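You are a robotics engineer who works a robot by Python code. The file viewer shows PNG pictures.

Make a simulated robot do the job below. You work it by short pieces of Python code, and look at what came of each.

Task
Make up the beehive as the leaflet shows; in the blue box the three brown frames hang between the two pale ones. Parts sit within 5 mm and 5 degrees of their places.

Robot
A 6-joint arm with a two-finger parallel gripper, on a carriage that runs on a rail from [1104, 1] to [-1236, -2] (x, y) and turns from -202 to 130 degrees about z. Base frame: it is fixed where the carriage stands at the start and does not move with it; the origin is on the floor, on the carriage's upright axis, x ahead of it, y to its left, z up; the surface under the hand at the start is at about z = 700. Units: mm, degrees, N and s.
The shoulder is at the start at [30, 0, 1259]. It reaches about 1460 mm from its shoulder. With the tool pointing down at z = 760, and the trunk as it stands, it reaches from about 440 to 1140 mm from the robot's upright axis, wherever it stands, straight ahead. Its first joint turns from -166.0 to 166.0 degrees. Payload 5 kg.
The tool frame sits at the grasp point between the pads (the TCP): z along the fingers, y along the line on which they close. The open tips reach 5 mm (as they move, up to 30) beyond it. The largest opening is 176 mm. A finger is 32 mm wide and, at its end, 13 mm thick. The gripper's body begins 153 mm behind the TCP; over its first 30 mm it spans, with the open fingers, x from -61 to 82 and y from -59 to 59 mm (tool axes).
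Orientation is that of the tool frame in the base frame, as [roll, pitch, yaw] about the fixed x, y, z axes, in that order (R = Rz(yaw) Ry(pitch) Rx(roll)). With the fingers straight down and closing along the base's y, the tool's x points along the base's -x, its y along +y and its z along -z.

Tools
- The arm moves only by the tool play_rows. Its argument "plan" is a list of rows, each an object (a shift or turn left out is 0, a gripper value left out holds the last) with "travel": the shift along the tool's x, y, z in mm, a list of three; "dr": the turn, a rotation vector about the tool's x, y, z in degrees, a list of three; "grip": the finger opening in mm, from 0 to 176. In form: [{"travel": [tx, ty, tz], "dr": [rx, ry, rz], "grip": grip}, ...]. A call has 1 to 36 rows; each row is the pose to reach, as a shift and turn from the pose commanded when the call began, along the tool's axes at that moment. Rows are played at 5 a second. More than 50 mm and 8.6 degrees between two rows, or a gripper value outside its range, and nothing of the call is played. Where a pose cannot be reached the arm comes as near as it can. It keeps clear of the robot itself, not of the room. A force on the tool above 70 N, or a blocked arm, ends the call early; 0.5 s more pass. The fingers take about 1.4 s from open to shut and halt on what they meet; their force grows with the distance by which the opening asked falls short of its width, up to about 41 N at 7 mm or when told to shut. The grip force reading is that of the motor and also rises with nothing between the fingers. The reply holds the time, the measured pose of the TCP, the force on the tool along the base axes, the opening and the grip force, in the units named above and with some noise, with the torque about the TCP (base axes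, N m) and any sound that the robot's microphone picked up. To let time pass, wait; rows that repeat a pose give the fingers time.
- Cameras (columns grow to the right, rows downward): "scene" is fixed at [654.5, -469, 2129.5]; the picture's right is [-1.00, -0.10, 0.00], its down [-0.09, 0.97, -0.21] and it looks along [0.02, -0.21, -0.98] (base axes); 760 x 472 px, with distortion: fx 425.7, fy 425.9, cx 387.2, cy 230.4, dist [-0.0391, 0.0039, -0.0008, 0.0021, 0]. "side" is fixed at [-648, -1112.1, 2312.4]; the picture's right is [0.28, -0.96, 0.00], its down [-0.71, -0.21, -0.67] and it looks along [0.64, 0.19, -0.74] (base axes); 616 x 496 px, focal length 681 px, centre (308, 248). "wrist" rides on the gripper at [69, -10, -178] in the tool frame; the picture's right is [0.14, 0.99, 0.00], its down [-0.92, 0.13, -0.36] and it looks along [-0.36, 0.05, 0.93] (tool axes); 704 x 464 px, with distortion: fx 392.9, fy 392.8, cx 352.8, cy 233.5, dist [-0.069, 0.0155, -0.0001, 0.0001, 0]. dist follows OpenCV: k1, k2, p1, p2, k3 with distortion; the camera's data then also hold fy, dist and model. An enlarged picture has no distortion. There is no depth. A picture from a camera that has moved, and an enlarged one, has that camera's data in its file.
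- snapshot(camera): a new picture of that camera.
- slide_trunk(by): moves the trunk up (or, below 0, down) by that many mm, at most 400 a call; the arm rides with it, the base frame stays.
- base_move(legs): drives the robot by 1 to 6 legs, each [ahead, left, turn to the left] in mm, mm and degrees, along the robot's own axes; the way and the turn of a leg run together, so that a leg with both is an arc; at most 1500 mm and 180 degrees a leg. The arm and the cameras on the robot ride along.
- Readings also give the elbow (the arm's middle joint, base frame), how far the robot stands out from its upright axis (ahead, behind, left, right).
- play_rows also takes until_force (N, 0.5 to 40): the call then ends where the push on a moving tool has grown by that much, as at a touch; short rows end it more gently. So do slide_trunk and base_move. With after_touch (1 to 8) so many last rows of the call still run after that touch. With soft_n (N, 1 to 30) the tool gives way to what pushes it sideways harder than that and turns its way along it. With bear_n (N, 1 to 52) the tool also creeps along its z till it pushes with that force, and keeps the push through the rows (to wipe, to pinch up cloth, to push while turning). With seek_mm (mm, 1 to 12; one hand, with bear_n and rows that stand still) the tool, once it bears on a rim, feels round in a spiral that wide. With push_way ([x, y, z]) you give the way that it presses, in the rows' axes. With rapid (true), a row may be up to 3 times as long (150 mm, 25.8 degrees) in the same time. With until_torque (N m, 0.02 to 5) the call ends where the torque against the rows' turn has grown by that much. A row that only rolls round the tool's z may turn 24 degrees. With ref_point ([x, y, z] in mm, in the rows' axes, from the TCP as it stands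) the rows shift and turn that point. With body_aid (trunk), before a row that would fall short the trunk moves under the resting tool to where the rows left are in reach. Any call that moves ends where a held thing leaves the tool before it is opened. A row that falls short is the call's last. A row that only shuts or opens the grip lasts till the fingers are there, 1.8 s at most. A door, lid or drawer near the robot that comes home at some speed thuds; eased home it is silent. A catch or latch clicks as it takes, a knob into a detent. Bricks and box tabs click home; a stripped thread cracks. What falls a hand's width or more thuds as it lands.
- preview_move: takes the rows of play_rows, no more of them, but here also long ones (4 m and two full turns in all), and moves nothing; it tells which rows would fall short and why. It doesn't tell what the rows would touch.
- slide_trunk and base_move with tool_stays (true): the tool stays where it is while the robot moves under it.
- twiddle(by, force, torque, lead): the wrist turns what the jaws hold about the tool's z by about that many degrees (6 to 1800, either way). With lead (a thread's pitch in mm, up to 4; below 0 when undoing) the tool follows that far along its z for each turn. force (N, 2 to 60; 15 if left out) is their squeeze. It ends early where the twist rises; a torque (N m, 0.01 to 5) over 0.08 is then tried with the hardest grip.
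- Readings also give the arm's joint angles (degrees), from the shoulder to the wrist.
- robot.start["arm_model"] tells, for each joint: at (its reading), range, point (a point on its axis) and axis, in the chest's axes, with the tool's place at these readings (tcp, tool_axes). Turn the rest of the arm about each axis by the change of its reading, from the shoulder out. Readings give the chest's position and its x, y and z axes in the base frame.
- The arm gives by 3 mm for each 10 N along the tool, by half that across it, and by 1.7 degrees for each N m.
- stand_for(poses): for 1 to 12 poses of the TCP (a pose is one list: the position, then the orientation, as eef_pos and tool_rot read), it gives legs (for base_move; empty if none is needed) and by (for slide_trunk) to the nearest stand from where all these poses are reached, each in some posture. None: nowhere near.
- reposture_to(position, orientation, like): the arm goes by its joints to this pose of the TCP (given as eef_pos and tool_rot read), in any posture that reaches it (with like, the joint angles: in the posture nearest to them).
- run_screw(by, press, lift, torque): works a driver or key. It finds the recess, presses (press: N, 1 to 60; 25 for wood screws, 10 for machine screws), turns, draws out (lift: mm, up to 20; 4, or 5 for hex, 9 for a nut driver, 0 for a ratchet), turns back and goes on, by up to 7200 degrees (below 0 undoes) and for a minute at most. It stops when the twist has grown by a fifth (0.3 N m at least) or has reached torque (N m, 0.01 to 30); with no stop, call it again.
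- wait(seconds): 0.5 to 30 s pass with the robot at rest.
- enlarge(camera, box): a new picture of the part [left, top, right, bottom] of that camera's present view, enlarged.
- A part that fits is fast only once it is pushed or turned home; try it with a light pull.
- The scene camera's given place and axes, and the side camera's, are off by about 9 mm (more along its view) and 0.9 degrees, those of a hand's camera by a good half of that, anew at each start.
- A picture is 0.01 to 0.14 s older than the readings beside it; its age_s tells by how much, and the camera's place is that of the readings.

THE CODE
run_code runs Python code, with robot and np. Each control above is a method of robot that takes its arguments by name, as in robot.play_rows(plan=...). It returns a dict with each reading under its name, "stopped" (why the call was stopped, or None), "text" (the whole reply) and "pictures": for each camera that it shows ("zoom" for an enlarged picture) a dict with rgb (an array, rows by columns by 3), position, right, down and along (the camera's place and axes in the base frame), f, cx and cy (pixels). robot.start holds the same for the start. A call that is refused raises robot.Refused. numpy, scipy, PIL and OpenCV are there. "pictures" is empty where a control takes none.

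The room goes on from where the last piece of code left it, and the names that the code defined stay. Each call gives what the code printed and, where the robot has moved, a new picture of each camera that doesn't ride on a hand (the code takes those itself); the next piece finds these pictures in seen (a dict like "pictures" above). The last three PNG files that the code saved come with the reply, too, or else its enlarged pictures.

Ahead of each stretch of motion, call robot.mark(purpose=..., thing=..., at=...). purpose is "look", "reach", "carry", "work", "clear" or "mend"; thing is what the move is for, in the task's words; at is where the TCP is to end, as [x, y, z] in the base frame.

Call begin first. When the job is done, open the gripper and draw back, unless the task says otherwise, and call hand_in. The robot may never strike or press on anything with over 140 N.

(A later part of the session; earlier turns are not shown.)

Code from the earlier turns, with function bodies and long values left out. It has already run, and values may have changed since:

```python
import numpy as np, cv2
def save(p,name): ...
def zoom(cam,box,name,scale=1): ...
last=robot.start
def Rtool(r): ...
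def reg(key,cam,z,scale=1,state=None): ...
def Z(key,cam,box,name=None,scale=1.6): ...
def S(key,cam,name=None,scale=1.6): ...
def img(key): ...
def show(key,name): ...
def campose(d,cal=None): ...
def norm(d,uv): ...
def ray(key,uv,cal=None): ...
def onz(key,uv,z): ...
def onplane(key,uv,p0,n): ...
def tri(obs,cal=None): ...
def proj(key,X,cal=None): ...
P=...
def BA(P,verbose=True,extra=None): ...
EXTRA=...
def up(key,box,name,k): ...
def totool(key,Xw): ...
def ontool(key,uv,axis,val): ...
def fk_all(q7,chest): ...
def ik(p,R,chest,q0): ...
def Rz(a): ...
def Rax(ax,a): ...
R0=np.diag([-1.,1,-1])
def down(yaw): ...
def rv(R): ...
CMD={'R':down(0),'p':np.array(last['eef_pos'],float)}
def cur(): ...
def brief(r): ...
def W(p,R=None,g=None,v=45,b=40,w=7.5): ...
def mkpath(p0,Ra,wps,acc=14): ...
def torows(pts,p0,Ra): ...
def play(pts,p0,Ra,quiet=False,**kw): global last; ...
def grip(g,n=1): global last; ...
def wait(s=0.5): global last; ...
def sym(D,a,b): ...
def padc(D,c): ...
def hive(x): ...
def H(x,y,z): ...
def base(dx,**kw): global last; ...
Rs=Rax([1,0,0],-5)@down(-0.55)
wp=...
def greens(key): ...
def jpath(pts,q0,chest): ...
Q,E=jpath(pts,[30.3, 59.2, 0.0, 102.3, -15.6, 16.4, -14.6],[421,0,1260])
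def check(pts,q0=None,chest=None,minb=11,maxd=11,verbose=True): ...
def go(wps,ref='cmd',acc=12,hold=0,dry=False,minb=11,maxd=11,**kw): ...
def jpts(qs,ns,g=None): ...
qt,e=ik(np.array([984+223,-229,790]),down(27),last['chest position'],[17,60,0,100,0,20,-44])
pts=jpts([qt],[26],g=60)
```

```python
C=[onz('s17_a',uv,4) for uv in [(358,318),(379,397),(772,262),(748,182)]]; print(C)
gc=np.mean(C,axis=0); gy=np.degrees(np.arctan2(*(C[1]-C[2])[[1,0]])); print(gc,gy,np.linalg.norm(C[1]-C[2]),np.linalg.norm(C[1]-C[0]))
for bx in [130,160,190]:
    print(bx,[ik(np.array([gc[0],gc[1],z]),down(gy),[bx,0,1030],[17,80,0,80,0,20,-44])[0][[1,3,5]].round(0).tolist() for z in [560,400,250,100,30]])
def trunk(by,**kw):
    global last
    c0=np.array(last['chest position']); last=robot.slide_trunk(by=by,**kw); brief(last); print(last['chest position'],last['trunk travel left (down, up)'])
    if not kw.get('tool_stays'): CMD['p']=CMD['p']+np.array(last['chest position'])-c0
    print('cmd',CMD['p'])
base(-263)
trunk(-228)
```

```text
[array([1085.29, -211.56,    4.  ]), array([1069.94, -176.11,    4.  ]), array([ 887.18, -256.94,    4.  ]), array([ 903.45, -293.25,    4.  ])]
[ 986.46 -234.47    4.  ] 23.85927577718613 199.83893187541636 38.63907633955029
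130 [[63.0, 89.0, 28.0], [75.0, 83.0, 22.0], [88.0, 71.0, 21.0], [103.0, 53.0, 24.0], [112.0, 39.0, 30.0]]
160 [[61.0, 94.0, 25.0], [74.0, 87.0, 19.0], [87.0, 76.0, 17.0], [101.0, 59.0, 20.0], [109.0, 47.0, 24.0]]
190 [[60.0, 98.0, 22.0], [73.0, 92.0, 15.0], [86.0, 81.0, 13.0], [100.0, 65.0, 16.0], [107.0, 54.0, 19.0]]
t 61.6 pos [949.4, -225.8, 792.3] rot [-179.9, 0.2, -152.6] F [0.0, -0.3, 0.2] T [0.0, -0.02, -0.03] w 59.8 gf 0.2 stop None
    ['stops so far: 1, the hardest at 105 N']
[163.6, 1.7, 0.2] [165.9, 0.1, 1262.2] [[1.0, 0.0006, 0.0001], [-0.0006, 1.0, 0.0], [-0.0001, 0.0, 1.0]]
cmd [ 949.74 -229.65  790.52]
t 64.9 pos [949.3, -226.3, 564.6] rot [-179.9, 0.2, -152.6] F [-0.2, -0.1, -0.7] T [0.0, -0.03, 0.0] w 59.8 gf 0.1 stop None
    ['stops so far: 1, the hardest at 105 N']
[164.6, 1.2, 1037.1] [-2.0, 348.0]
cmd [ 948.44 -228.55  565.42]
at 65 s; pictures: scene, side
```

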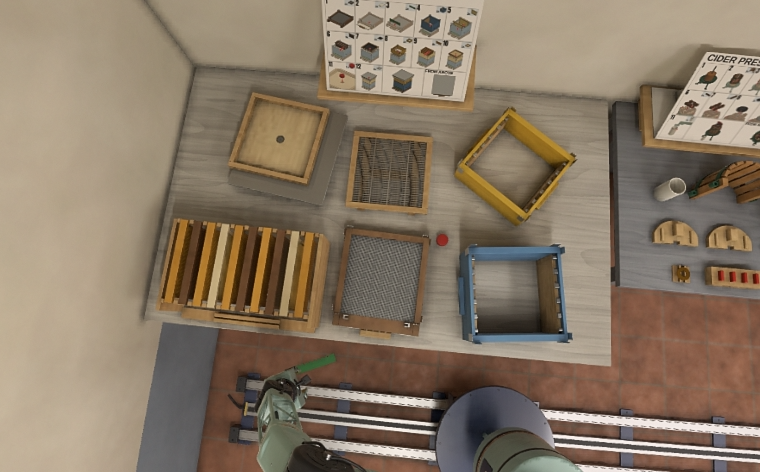

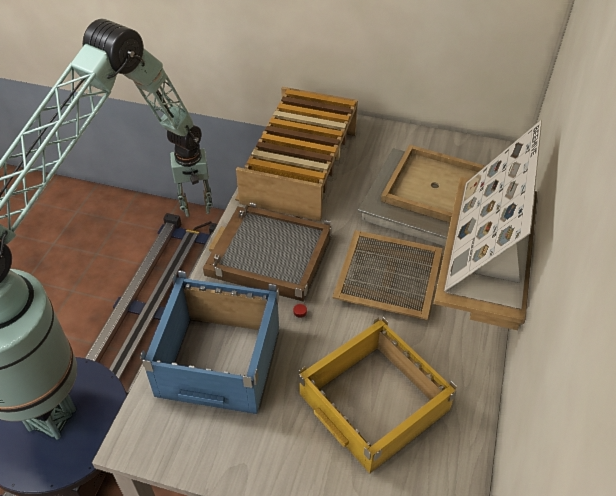

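```python
def prev(pts):
    st=max(1,int(np.ceil(len(pts)/36))); sub=pts[::-1][::st][::-1]
    t=robot.preview_move(plan=torows(sub,CMD['p'],CMD['R']))['text']; print(t); return t.startswith('every row is in reach')
CMD['R']=Rz(0.1)@CMD['R']
wp=[W([gc[0],gc[1],450],down(gy),b=60,v=40),W([gc[0],gc[1],90],down(gy),v=40)]
pts,Q=go(wp,dry=True)
if prev(pts+[(np.array([gc[0],gc[1],28]),down(gy),None)]):
    go(wp,hold=2); print(last['joint angles'])
    S('w18','wrist','a.png',1.7)
```

```text
check True 16 rows; min bend 16.3 max step [0.1 3.6 0.  4.5 0.1 0.9 1.1] err 0.0 end [ 17. 103.   0.  57.  -0.  20. -40.] elbow range 57.0 100.0
every row is in reach
t 69.2 pos [988.6, -233.2, 88.6] rot [-179.7, 0.0, -155.7] F [-0.5, 0.8, 0.7] T [-0.02, 0.03, -0.02] w 59.8 gf 0.1 stop None
    ['mean force: [0.09, -0.07, 0.07]', "joints allow a turn about the tool's z of: [210.0, -130.0]", 'stops so far: 1, the hardest at 105 N']
[16.4, 102.9, 0.0, 56.9, -0.7, 20.0, -39.9]
at 69 s; pictures: scene, side, a.png
```

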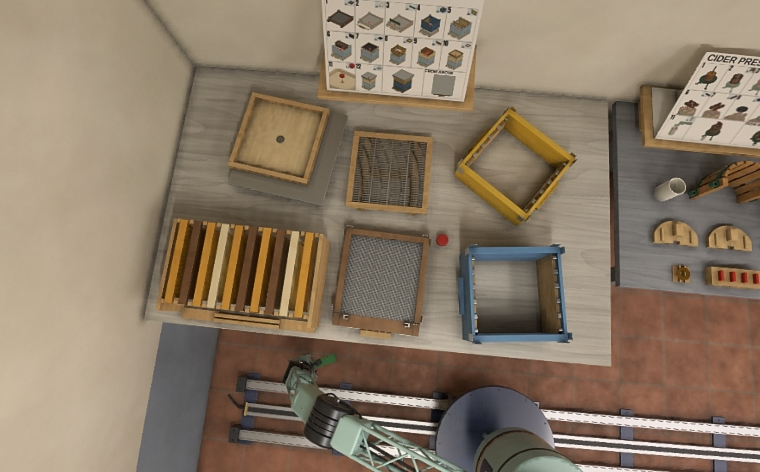

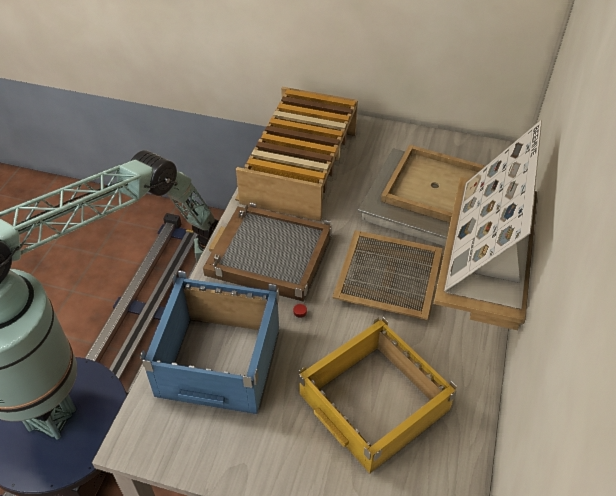

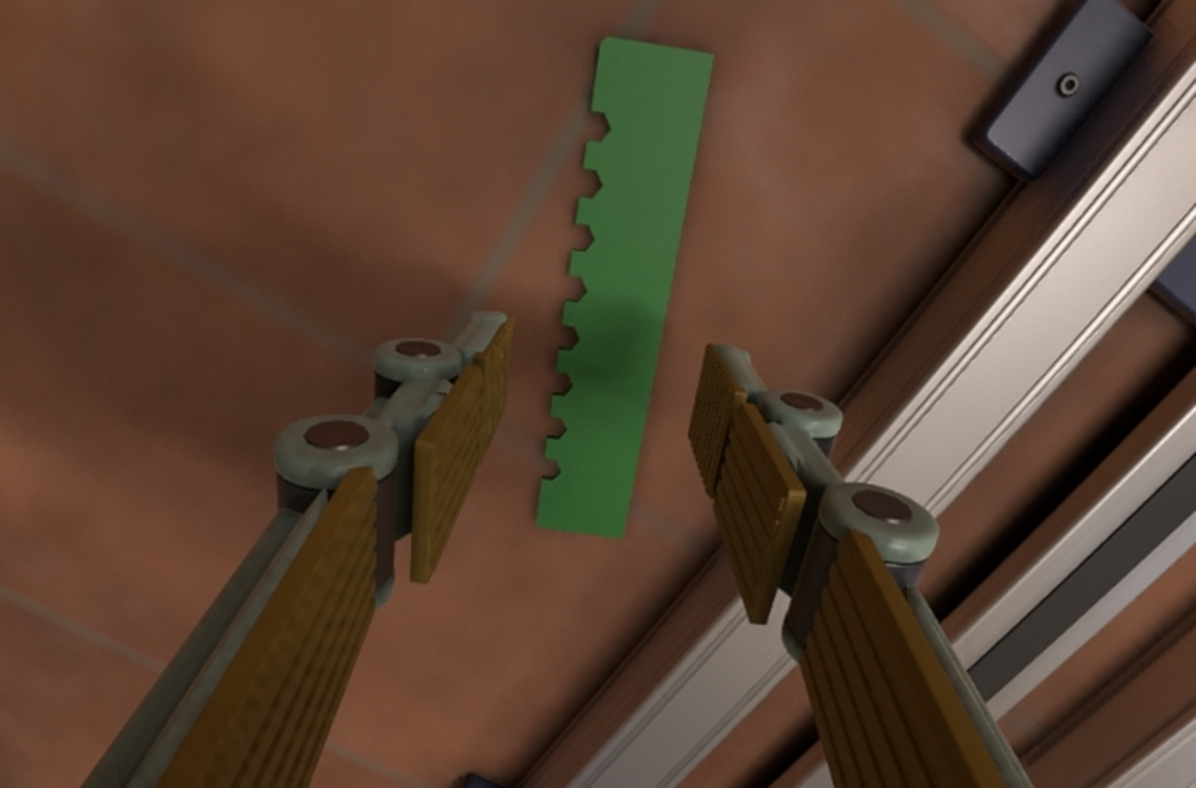

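```python
for z in (4,6,8):
    C=[onz('w18',uv,z) for uv in [(537,526),(623,537),(714,55),(602,36)]]
    gc2=np.mean(C,axis=0); gy2=np.degrees(np.arctan2(*(C[1]-C[2])[[1,0]])); print(z,gc2,gy2,np.linalg.norm(C[1]-C[2]),np.linalg.norm(C[1]-C[0]))
C=[onz('w18',uv,5) for uv in [(537,526),(623,537),(714,55),(602,36)]]; gc2=np.mean(C,axis=0)
p,R=cur(); off=CMD['p']-p; print(off)
tg=np.array([gc2[0],gc2[1],0])+off*[1,1,0]
Rf=down(gy2-0.3)
go([W(tg+[0,0,42],Rf,g=52,v=20)])
go([W(tg+[0,0,24],Rf,v=2)],until_force=4)
S('w19','wrist','a.png',1.7)
```

```text
4 [ 985.12 -234.37    4.  ] 23.828897696514616 200.61418151669307 39.51848187831052
6 [ 984.68 -234.67    6.  ] 23.828897696514645 199.06576290459398 39.21346279940169
8 [ 984.23 -234.97    8.  ] 23.82889769651464 197.517344292495 38.90844372049288
[-2.14 -1.27  1.4 ]
t 70.4 pos [984.3, -237.6, 39.3] rot [-180.0, -0.1, -156.3] F [-0.3, -0.2, -0.9] T [0.0, -0.05, 0.0] w 51.6 gf 0.1 stop None
    ["joints allow a turn about the tool's z of: [210.0, -130.0]", 'stops so far: 1, the hardest at 105 N']
t 72.4 pos [984.4, -235.8, 30.2] rot [-179.9, 0.1, -156.3] F [-0.2, 0.0, 0.3] T [0.03, 0.01, -0.01] w 51.6 gf 0.2 stop stopped in row 8: the force on the tool changed by as much as was asked; the commanded pose now lies on the row's line, as far along as the tool got
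    ["joints allow a turn about the tool's z of: [210.0, -130.0]", 'stops so far: 1, the hardest at 105 N', "stopped in row 8: the force on the tool changed by as much as was asked; the commanded pose now lies on the row's line, as far along as the tool got"]
at 72 s; pictures: scene, side, a.png
```

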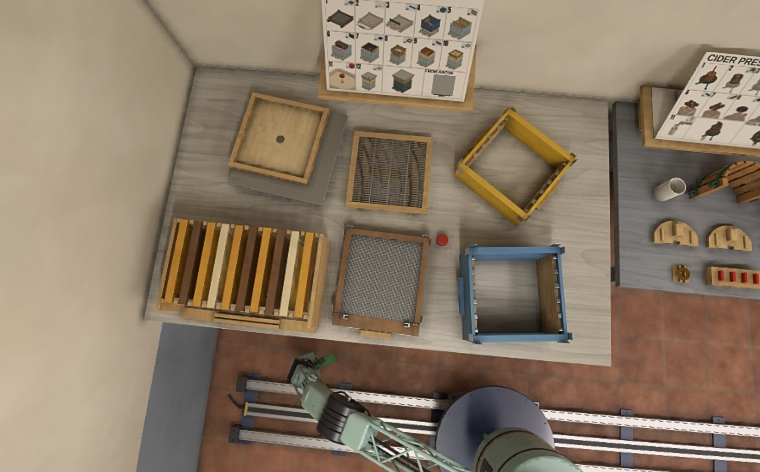

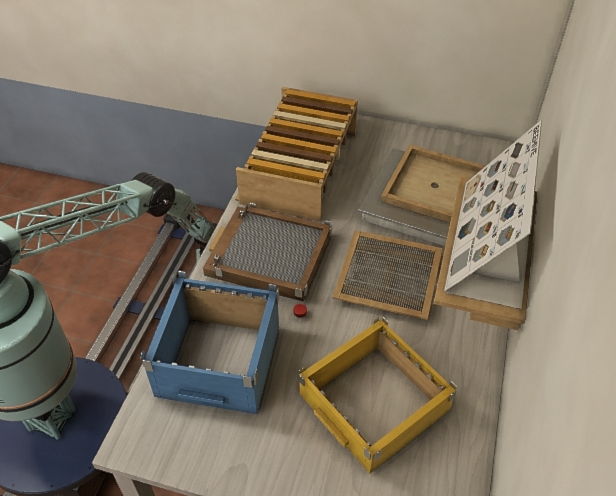

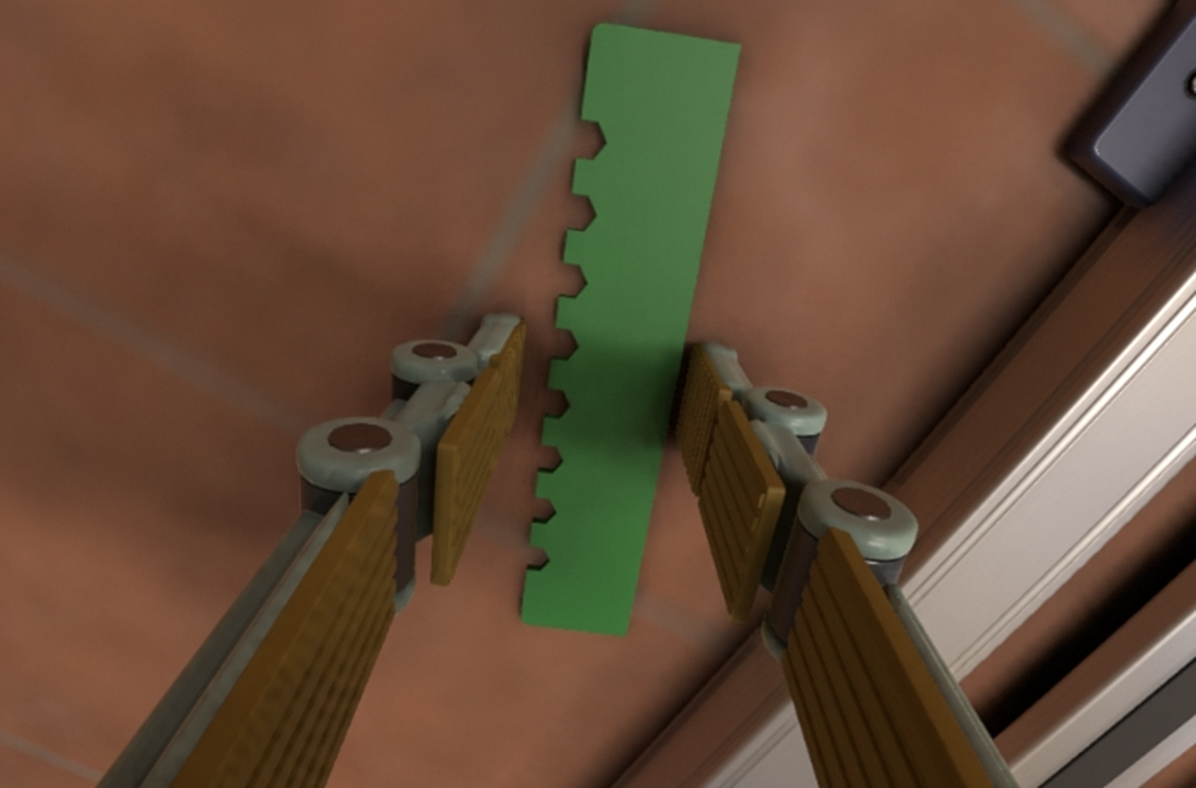

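```python
last=robot.play_rows(plan=[{'travel':[0,0,0.5],'grip':33.0}]*4); brief(last); CMD['p']=CMD['p']+CMD['R']@[0,0,0.5]
c=CMD['p'].copy()
go([W(c+[0,0,50],Rf,v=15)],hold=1)
S('w20','wrist','a.png',1.7)
```

```text
t 73.8 pos [987.7, -235.6, 28.6] rot [180.0, 0.1, -156.3] F [-0.4, 0.2, 2.1] T [0.02, 0.03, -0.02] w 40.2 gf 31.7 stop None
    ['mean force: [-0.11, -0.34, 2.7]', "joints allow a turn about the tool's z of: [210.0, -130.0]", 'stops so far: 1, the hardest at 105 N']
t 75.3 pos [986.9, -235.9, 80.1] rot [180.0, 0.0, -156.3] F [0.8, 0.4, 0.0] T [0.0, 0.0, 0.02] w 40.2 gf 31.5 stop None
    ["joints allow a turn about the tool's z of: [210.0, -130.0]", 'stops so far: 1, the hardest at 105 N']
at 75 s; pictures: scene, side, a.png
```

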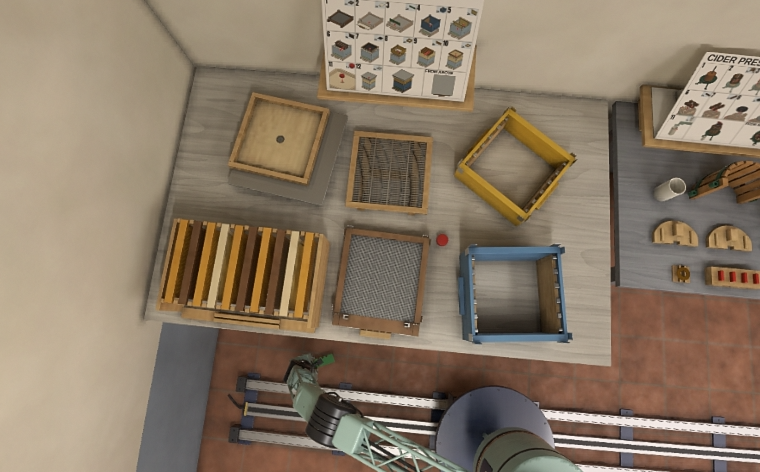

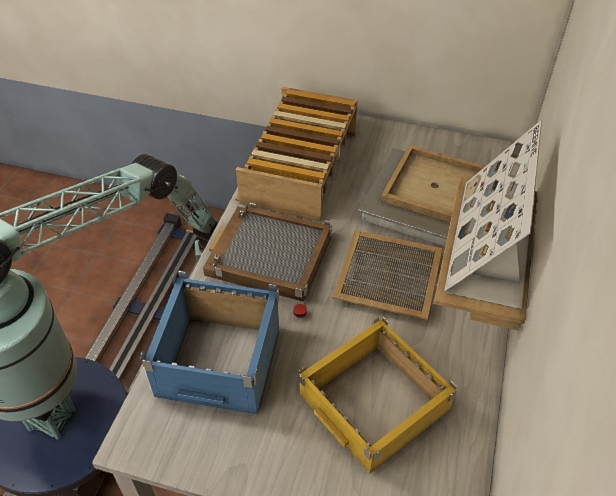

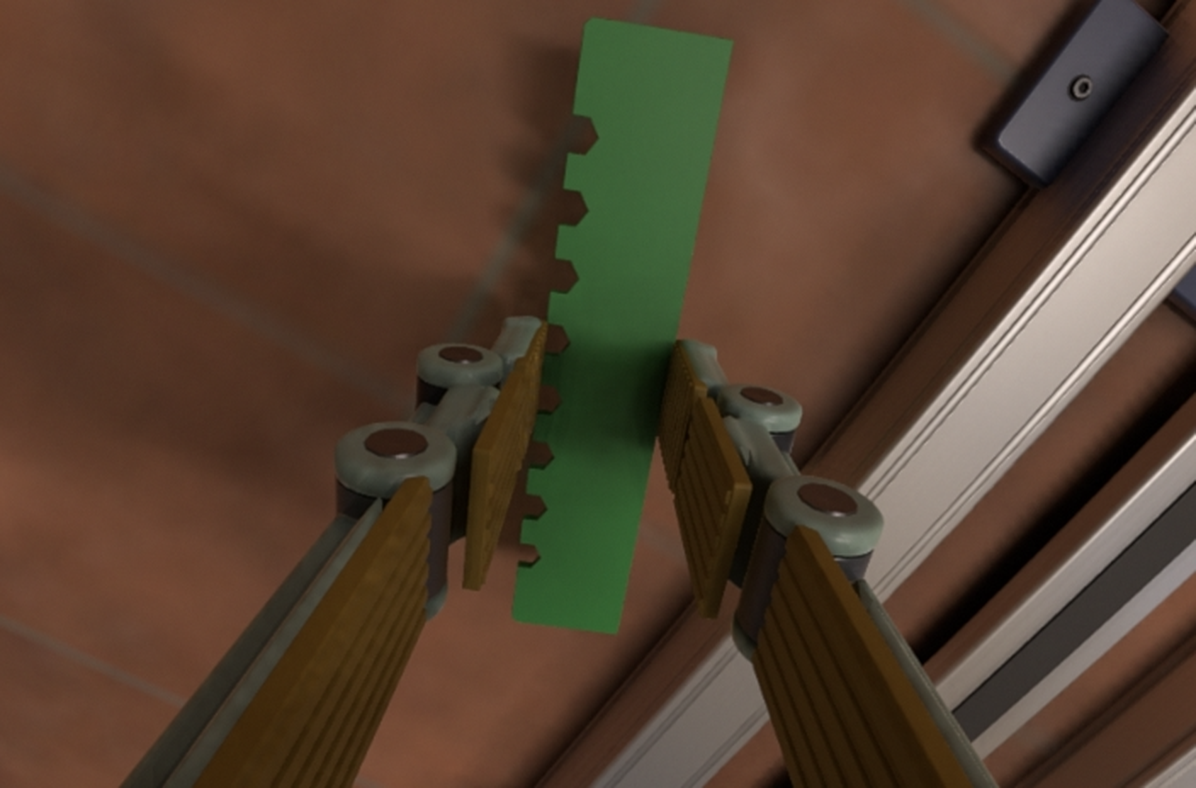

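```python
robot.mark(purpose='mend',thing='green entrance strip (lay it on the rack to grip anew)',at=[1051,-462.5,901])
Rk=down(-0.8)
wp=[W([990,-236,560],Rf,v=38,b=80),W([1010,-260,945],Rk,v=38,b=70),W([1051,-462.5,945],Rk,v=30,b=25),W([1051,-462.5,916],Rk,v=14)]
pts,Q=go(wp,dry=True)
print([ (p.round(0).tolist()) for p,_,_ in pts[-12:]])
if prev(pts):
    go(wp,hold=2); print(last['joint angles'])
    S('w21','wrist','a.png',1.7)
```

```text
check True 33 rows; min bend 16.2 max step [1.6 3.6 0.  4.4 0.  3.6 2.3] err 0.0 end [ 28.  51.   0.  65.   0.  64. -28.] elbow range 58.0 94.0
[[1005.0, -255.0, 858.0], [1008.0, -259.0, 895.0], [1012.0, -275.0, 926.0], [1018.0, -300.0, 941.0], [1024.0, -329.0, 945.0], [1030.0, -358.0, 945.0], [1036.0, -388.0, 945.0], [1042.0, -417.0, 945.0], [1047.0, -444.0, 945.0], [1050.0, -458.0, 936.0], [1051.0, -462.0, 923.0], [1051.0, -462.0, 916.0]]
every row is in reach
t 82.6 pos [1054.8, -462.6, 915.0] rot [-179.9, -0.1, 179.7] F [-0.8, -0.5, 0.1] T [-0.02, -0.03, 0.01] w 40.2 gf 31.4 stop None
    ['mean force: [-0.04, -0.33, -0.49]', "joints allow a turn about the tool's z of: [200.0, -140.0]", 'stops so far: 1, the hardest at 105 N']
[28.3, 51.2, 0.0, 64.5, -0.1, 64.4, -27.7]
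at 83 s; pictures: scene, side, a.png
```

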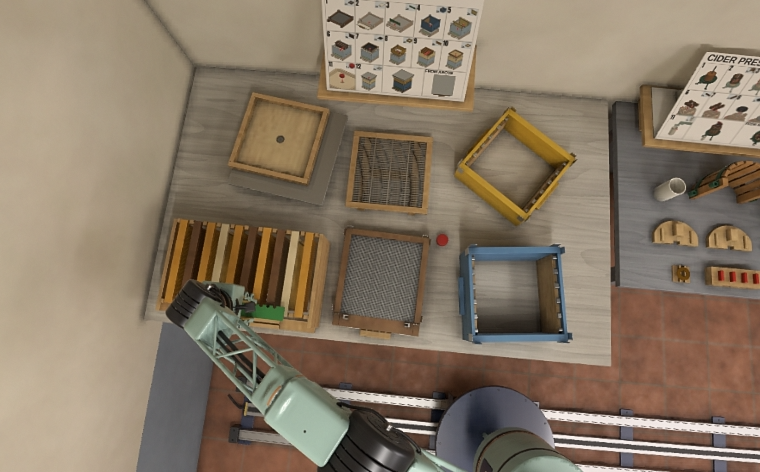

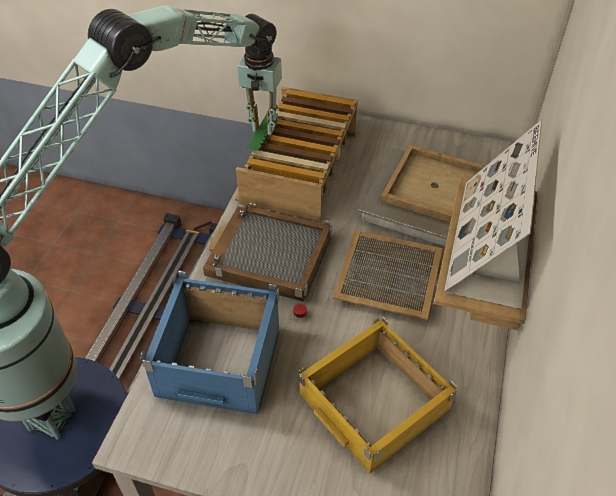

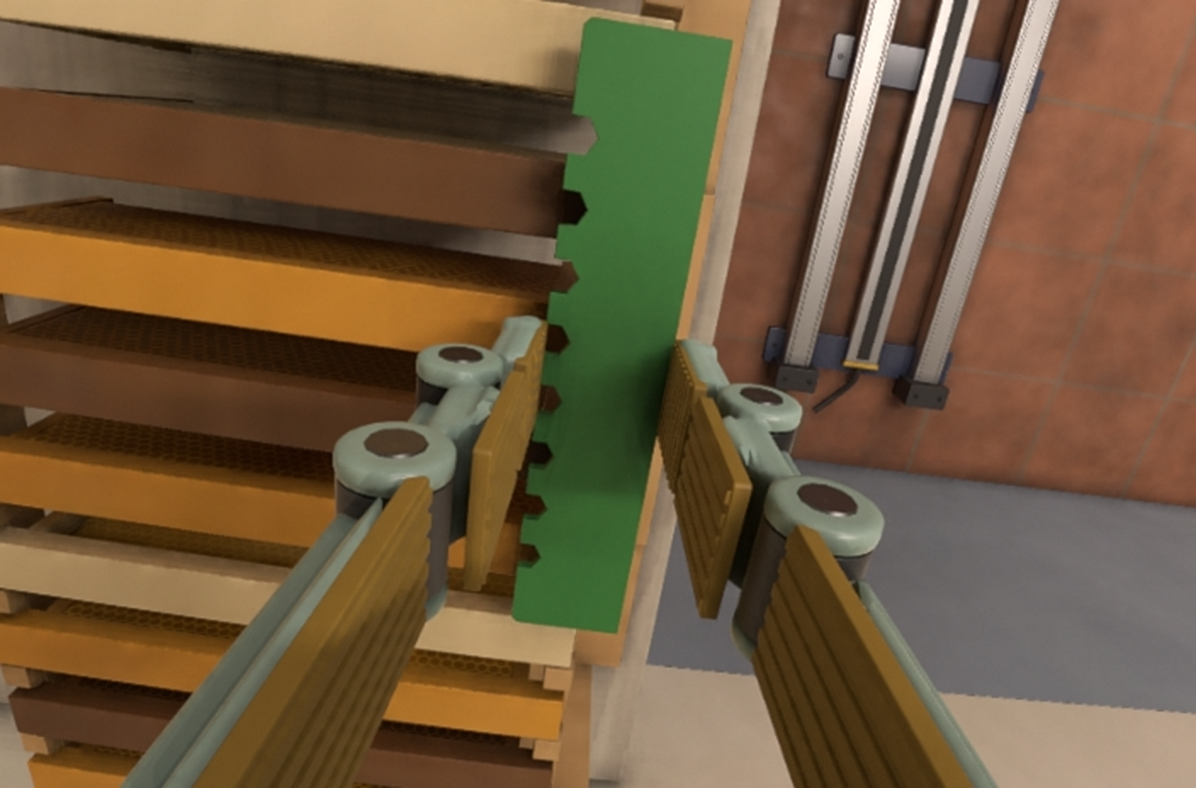

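```python
c=CMD['p'].copy()
go([W(c+[0,0,-19],Rk,v=2.5)],until_force=3)
grip(49)
c=CMD['p'].copy()
Rhz=Rz(-0.8)@Rax([1,0,0],-90)@R0
wp=[W(c+[0,0,35],Rk,v=20,b=20),W([c[0],-378,915],Rz(-0.8)@Rax([1,0,0],-55)@R0,g=16,w=6,b=60),W([c[0],-392,874],Rhz,w=6)]
pts,Q=go(wp,dry=True)
print([ ((p+R[:,2]*30).round(0).tolist()) for p,R,_ in pts])
S('w22','wrist','a.png',1.7)
prev(pts)
```

```text
t 84.9 pos [1056.5, -462.9, 897.0] rot [-180.0, 0.0, 179.7] F [0.0, 0.3, 0.0] T [0.0, -0.07, 0.01] w 40.2 gf 31.4 stop stopped in row 8: the force on the tool changed by as much as was asked; the commanded pose now lies on the row's line, as far along as the tool got
    ["joints allow a turn about the tool's z of: [200.0, -140.0]", 'stops so far: 1, the hardest at 105 N', "stopped in row 8: the force on the tool changed by as much as was asked; the commanded pose now lies on the row's line, as far along as the tool got"]
t 85.8 pos [1056.3, -462.5, 896.9] rot [-180.0, 0.0, 179.7] F [0.0, -0.7, 0.2] T [-0.01, 0.01, 0.0] w 48.8 gf 0.0 stop None
    ['mean force: [-0.12, 0.42, 0.08]', "joints allow a turn about the tool's z of: [200.0, -140.0]", 'stops so far: 1, the hardest at 105 N']
check True 19 rows; min bend 51.0 max step [2.4 2.9 0.  3.9 8.6 5.  8.8] err 0.0 end [  4.  65.   0.  88. -93.  89.  63.] elbow range 65.0 90.0
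[[1053.0, -463.0, 875.0], [1053.0, -463.0, 893.0], [1053.0, -459.0, 902.0], [1053.0, -453.0, 900.0], [1053.0, -447.0, 899.0], [1053.0, -441.0, 898.0], [1053.0, -435.0, 897.0], [1052.0, -428.0, 897.0], [1052.0, -421.0, 897.0], [1052.0, -415.0, 897.0], [1052.0, -409.0, 897.0], [1052.0, -407.0, 895.0], [1052.0, -408.0, 892.0], [1052.0, -411.0, 888.0], [1052.0, -415.0, 884.0], [1052.0, -418.0, 880.0], [1052.0, -420.0, 877.0], [1052.0, -422.0, 875.0], [1052.0, -422.0, 874.0]]
every row is in reach
at 86 s; pictures: scene, side, a.png
```

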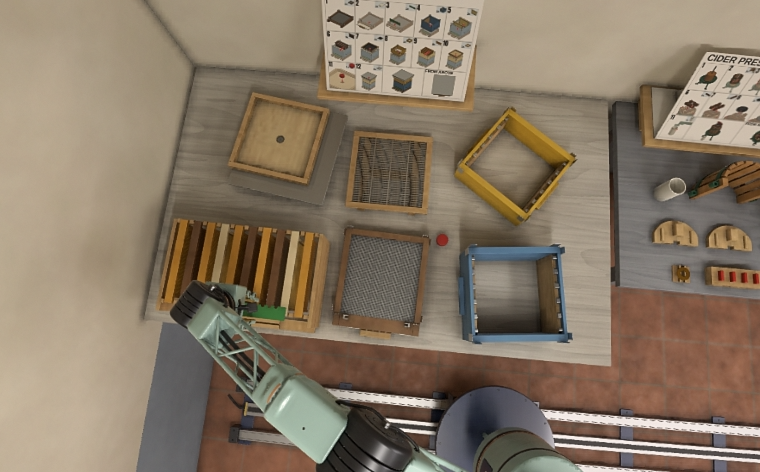

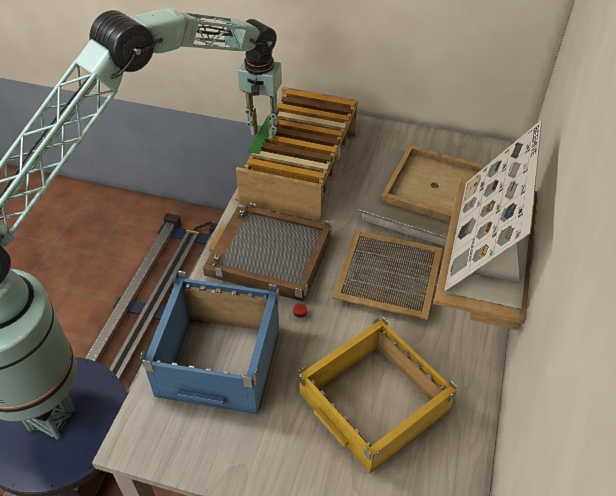

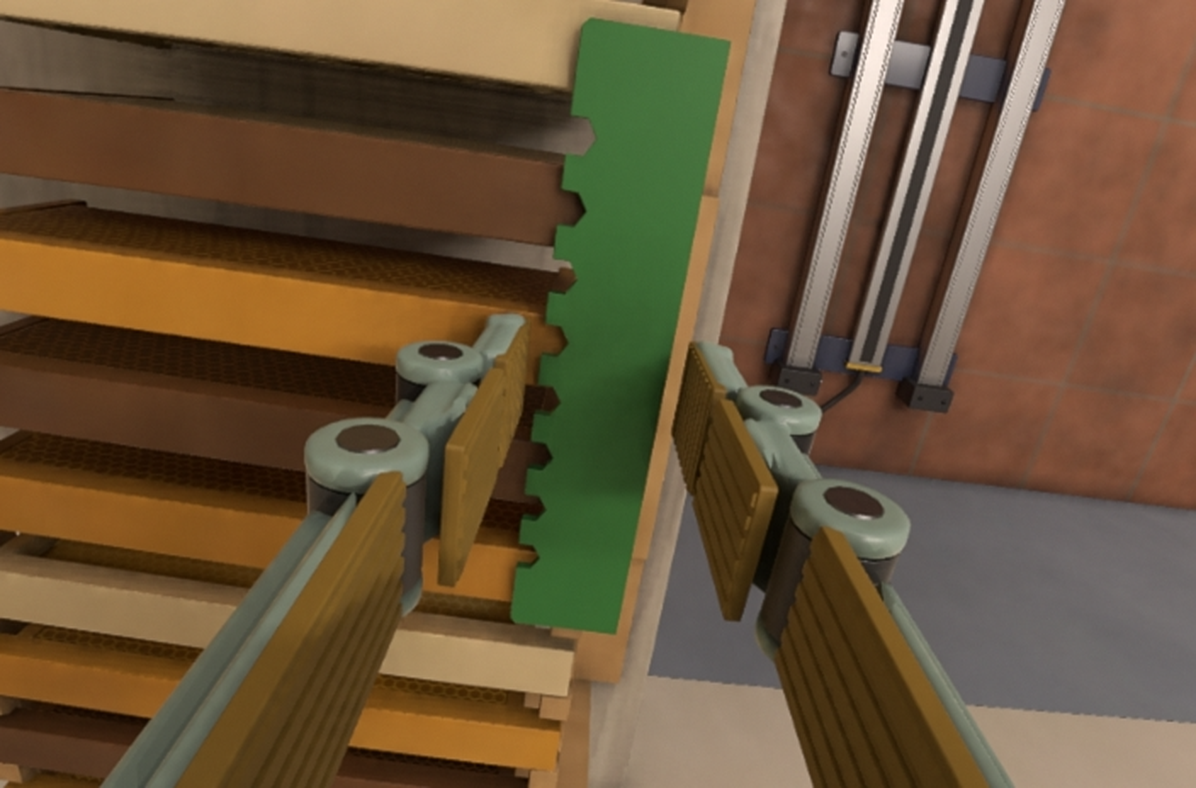

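```python
C=[onz('w22',uv,872) for uv in [(511,622),(615,633),(730,41),(585,17)]]; print(C,np.linalg.norm(C[1]-C[2]))
wp=[W(c+[0,0,35],Rk,v=20,b=20),W([c[0]+1,-378,915],Rz(-0.5)@Rax([1,0,0],-55)@R0,g=16,w=5.5,b=60),W([c[0]+2,-398,870],Rz(-0.5)@Rax([1,0,0],-90)@R0,w=5.5)]
go(wp,hold=2); print(last['joint angles'])
S('w23','wrist','a.png',1.7)
Z('w23_a','wrist',[250,60,450,330],'b.png',1.7)
Z('s23_a','scene',[200,280,300,345],'c.png',1.6)
```

```text
[array([1156.91, -484.21,  872.  ]), array([1156.4 , -444.79,  872.  ]), array([ 954.86, -442.28,  872.  ]), array([ 954.38, -481.74,  872.  ])] 201.55688149011863
t 91.0 pos [1056.8, -396.2, 867.4] rot [-89.7, -0.3, 180.0] F [0.1, -0.3, 0.0] T [-0.02, 0.01, 0.04] w 15.9 gf 0.0 stop None
    ['mean force: [-0.06, -0.2, 0.0]', "joints allow a turn about the tool's z of: [110.0, -230.0]", 'stops so far: 1, the hardest at 105 N']
[4.3, 65.7, 0.0, 87.1, -93.8, 88.4, 62.5]
at 91 s; pictures: scene, side, a.png, b.png, c.png
```

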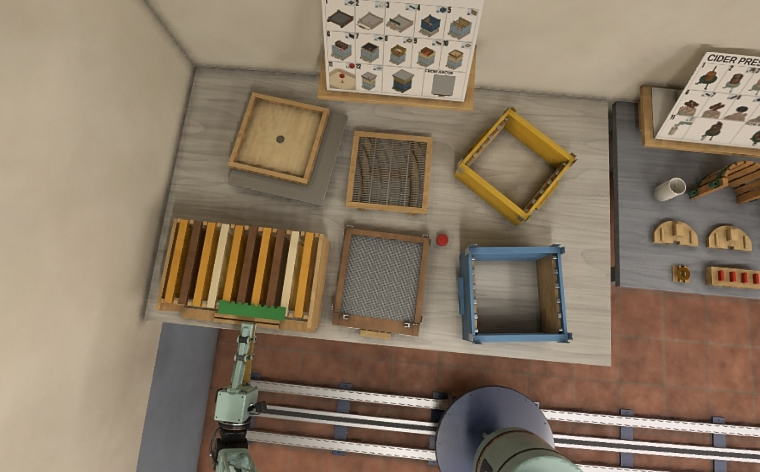

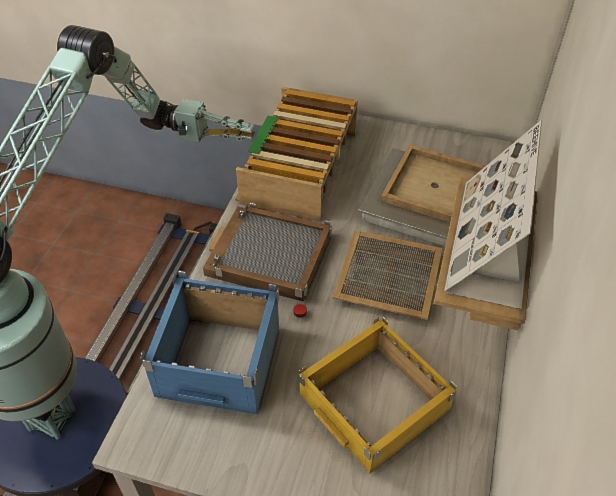

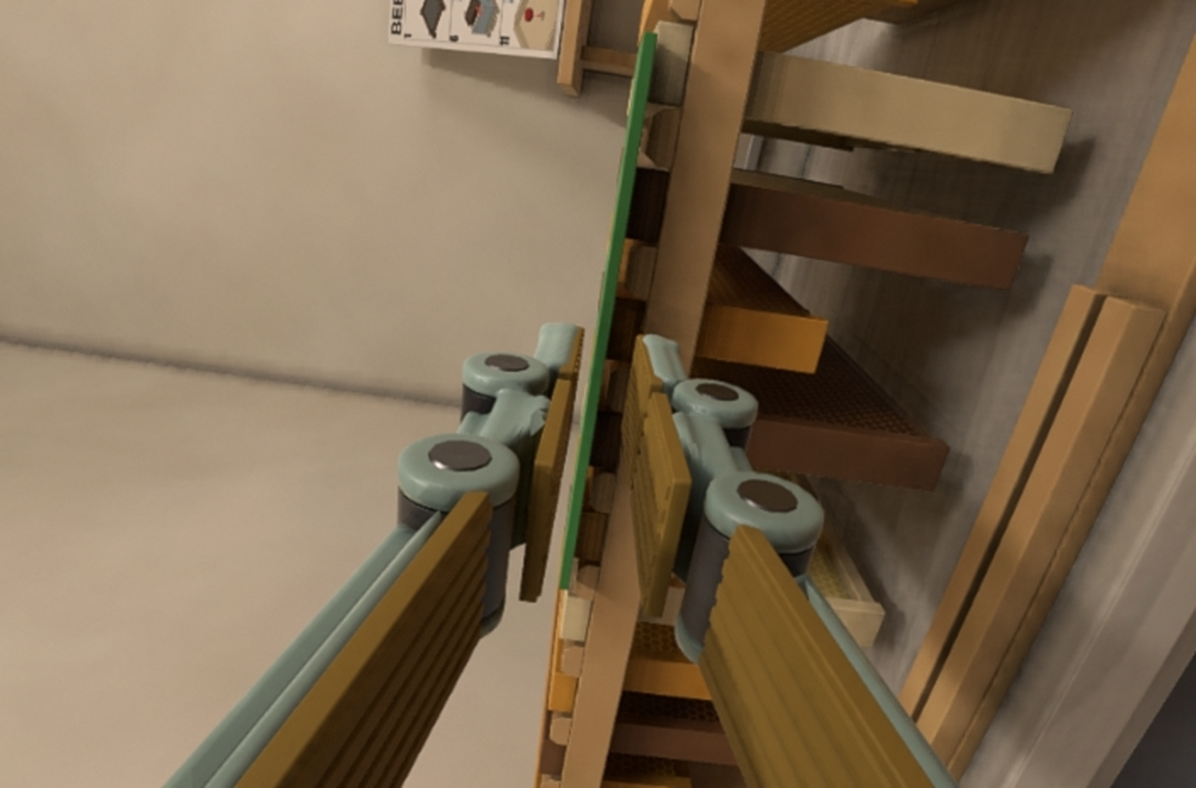

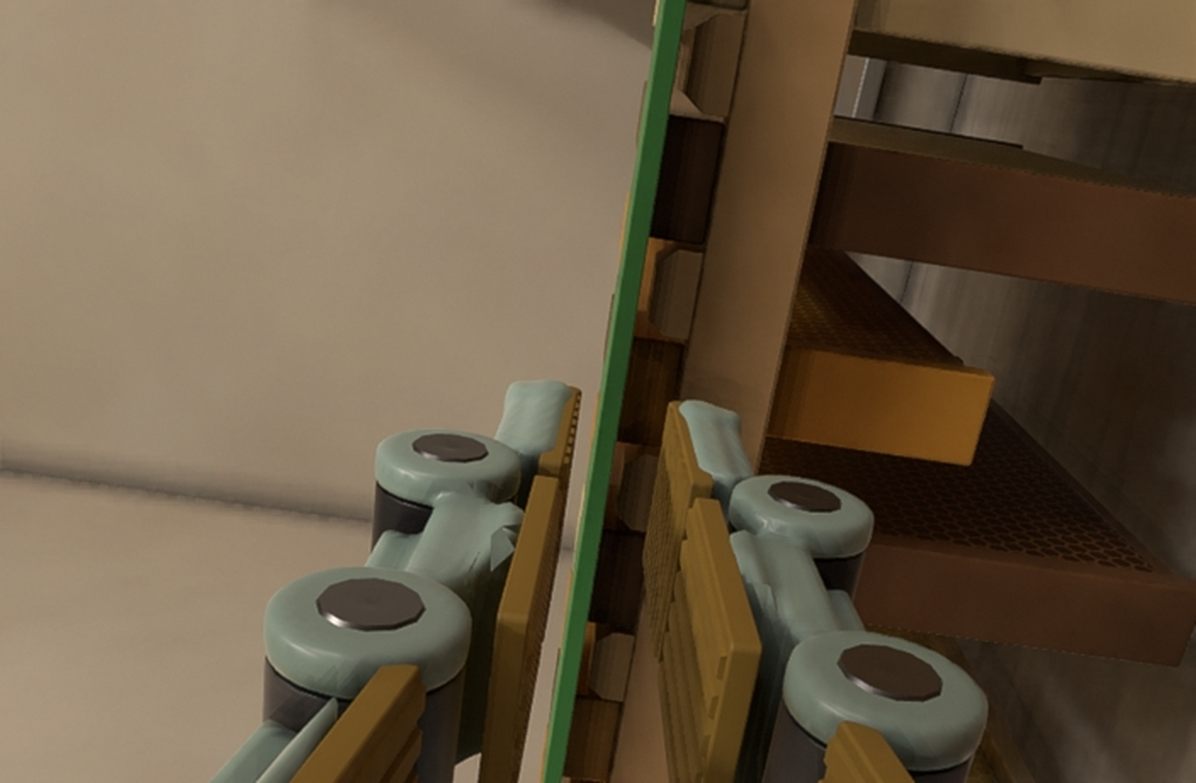

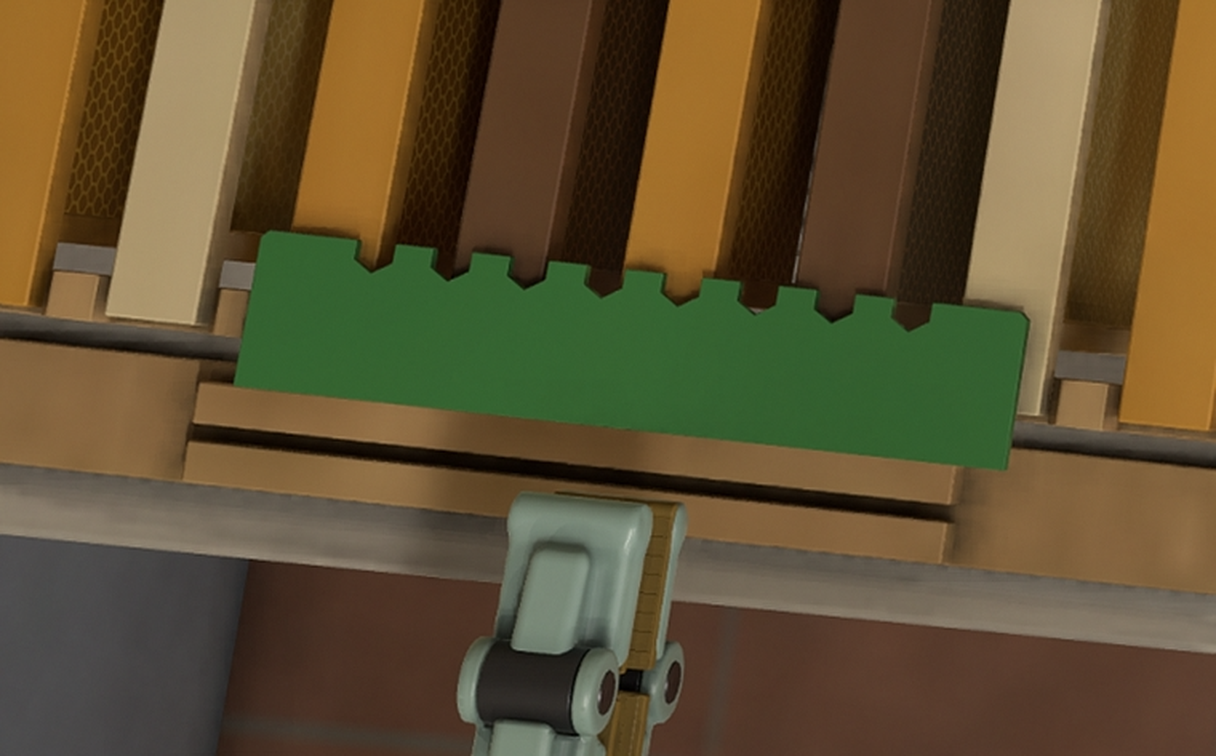

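```python
P['g_m']=[('w23',(644,33)),('s23_a',(1006,470)),('w22',(730,41))]
P['g_p']=[('w23',(560,588)),('s23_a',(234,385)),('w22',(615,633))]
for i,(a,b) in enumerate(zip([(774,247),(803,249),(716,173),(796,183),(834,190),(917,200)],[(899,481),(897,497),(967,440),(964,485),(960,502),(955,545)])):
    P['st%d'%i]=[('w9_b',a),('s_green',b)]
P['st2'].append(('w23',(1073,284))); P['st5'].append(('w23',(1134,305)))
for i,(a,b,c_) in enumerate(zip([(623,537),(714,55)],[(379,397),(772,262)],[(627,636),(741,44)])):
    P['gf%d'%i]=[('w18',a),('s17_a',b),('w19',c_)]
P['hold_p']=[('s11_a',(453,400)),('d11_a',(603,146))]; P['hold_m']=[('s11_b',(592,483)),('d11_a',(357,588))]
P['fl2_l']=[('s11_a',(223,531)),('d11_a',(580,107)),('w16',(215,441))]; P['fl2_r']=[('s11_b',(789,676)),('d11_a',(253,685))]
EXTRA.append(lambda D,c:[(D['gf0'][2]-4)/1.,(D['gf1'][2]-4)/1.,(np.linalg.norm(D['g_m']-D['g_p'])-200)/.5,(np.linalg.norm(D['gf0']-D['gf1'])-200)/.5])
X=BA(P)
print(totool('w23',X['g_m']),totool('w23',X['g_p']))
```

```text
scene [3.07, -6.74, -5.54, 0.02, -0.15, 0.06]
side [0.01, 5.37, 5.78, 0.18, 0.05, -0.08]
wrist [-0.22, -4.68, 4.3, -0.42, -0.54, -0.37]
tray_fl [ 813.17 -807.17  743.44] [1.1, 1.2, 0.7]
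tray_fr [ 576.32 -807.57  740.18] [0.1, 2.3, 2.7]
tray_l [  813.61 -1096.96   743.33] [3.1, 1.6]
tray_bl [  804.96 -1108.88   743.94] [0.1, 0.1]
tray_r [  578.68 -1097.22   739.67] [3.1, 1.0, 3.7]
tray_br [  585.76 -1110.64   741.4 ] [0.8, 0.7, 1.4]
h_fl [ 744.48 -786.8   755.11] [1.4, 1.4, 1.1]
h_fr [ 645.17 -787.46  753.53] [0.3, 0.6, 0.3]
h_bl [ 744.83 -806.08  754.92] [1.0, 1.1, 0.1]
h_br [ 645.78 -806.27  754.77] [1.1, 0.7, 0.3]
ex_fl [ 834.17 -838.06  738.01] [0.0, 0.0]
ex_fr [ 555.45 -838.6   737.47] [0.2, 0.1]
ex_bl [  835.05 -1116.96   739.18] [0.3, 0.3]
ex_br [  556.39 -1118.55   736.7 ] [0.5, 0.2, 0.5]
fl_fl [ 832.77 -443.82  739.11] [0.8, 0.8]
fl_bl_in [ 801.37 -742.83  751.31] [1.1, 3.8, 1.2]
fl_br_in [ 562.03 -734.49  751.19] [0.2, 0.2]
plug [ 496.53 -757.41  724.73] [0.8, 0.6]
roof_fr [ 910.2  -829.67  757.95] [1.0, 3.0, 0.8]
roof_fl [1243.78 -877.02  758.13] [0.1, 0.1]
cr_fl [1241.07 -932.08  788.86] [0.9, 0.7]
cr_hole [ 1084.41 -1050.03   766.68] [0.6, 0.5]
y1 [  306.91 -1221.06   800.03] [1.8, 1.2]
y2 [   81.03 -1058.6    801.02] [0.7, 0.6]
y4 [ 468.61 -995.47  798.51] [2.3, 1.3, 2.3]
y3 [ 241.84 -835.09  799.6 ] [2.1, 1.7]
rk_fr [ 877.56 -429.57  858.35] [0.6, 0.9]
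rk_br [ 876.04 -713.5   858.29] [1.7, 1.5]
rk_fl [1351.85 -434.09  858.48] [0.4, 0.8]
rk_bl [1349.7  -716.92  858.06] [0.8, 2.2]
rk_br0 [ 878.01 -712.88  701.84] [2.1, 2.9]
b_in_mm [ 162.63 -721.78  864.13] [1.6, 0.3, 1.5]
b_in_mp [ 137.07 -482.98  864.03] [1.5, 0.8, 1.7]
b_in_pm [ 421.32 -693.83  864.14] [1.3, 1.5, 2.1]
b_in_pp [ 396.29 -456.98  864.02] [0.5, 0.6]
b_o_pm [ 432.6  -713.55  864.81] [0.6, 0.5]
b_o_pp [ 402.63 -435.79  864.81] [1.0, 1.1]
b_bot_mp [ 124.96 -464.77  701.7 ] [1.0, 1.2]
b_bot_mm [ 154.33 -742.34  701.72] [0.6, 0.8]
y3b [ 241.02 -833.5   701.72] [1.7, 2.1, 0.4]
y2b [   78.92 -1060.29   701.63] [1.1, 1.3]
shelf_r [  456.44 -1125.08   946.59] [0.9, 0.9]
shelf_l [  934.37 -1124.37   948.42] [0.3, 0.3]
k_md [ 683.56 -831.4   868.76] [0.1, 0.6]
k_mp [ 684.18 -832.62  918.63] [0.2, 1.6]
k_pd [ 683.72 -755.04  868.67] [0.1, 1.0]
k_pp [ 684.36 -753.17  918.56] [0.6, 1.3]
k0_md [  84.08 -757.79 1074.71] [0.3, 1.1]
skirt_fr [ 917.49 -842.91  704.84] [0.4, 0.7]
g_m [ 955.28 -442.75  872.8 ] [0.7, 0.3, 1.0]
g_p [1155.31 -444.86  872.2 ] [2.1, 0.2, 2.5]
st0 [1016.81 -426.84  748.76] [0.4, 0.9]
st1 [1016.63 -423.    749.57] [0.2, 0.4]
st2 [1006.75 -438.61  720.63] [0.2, 2.5, 1.6]
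st3 [1006.65 -427.47  720.73] [0.8, 2.8]
st4 [1006.9  -422.28  720.72] [0.2, 0.5]
st5 [1006.7  -410.92  720.02] [0.5, 0.9, 0.9]
gf0 [1067.94 -175.49    4.04] [2.6, 0.5, 2.3]
gf1 [ 885.1  -256.23    4.09] [2.3, 0.8, 3.0]
hold_p [ 797.06 -465.97  758.14] [0.2, 0.4]
hold_m [ 584.36 -459.19  757.8 ] [0.2, 0.3]
fl2_l [ 831.16 -443.4   738.28] [0.6, 0.9, 3.0]
fl2_r [ 551.94 -433.97  737.85] [0.2, 0.4]
[101.55  -4.63  46.57] [-98.49  -5.06  48.68]
at 91 s; pictures: none, as the robot has not moved
```

```python
robot.mark(purpose='mend',thing='green entrance strip (grip it by its faces)',at=[1055.3,-426.7,870.3])
c=CMD['p'].copy(); Rc=Rz(-0.6)@CMD['R']
go([W(c+[-1.5,-12,2.8],Rc,v=10,b=3),W(c+[-1.5,-30,2.8],Rc,v=5)],until_force=4,hold=1)
Z('w24_a','wrist',[250,60,450,330],'a.png',1.7)
Z('s24_a','scene',[200,280,300,345],'c.png',1.6)
```

```text
t 92.8 pos [1056.9, -426.8, 871.0] rot [-89.7, -0.3, 179.2] F [1.1, -0.2, -0.3] T [0.02, -0.02, -0.01] w 15.9 gf 0.0 stop None
    ["joints allow a turn about the tool's z of: [110.0, -230.0]", 'stops so far: 1, the hardest at 105 N']
at 93 s; pictures: scene, side, a.png, c.png
```

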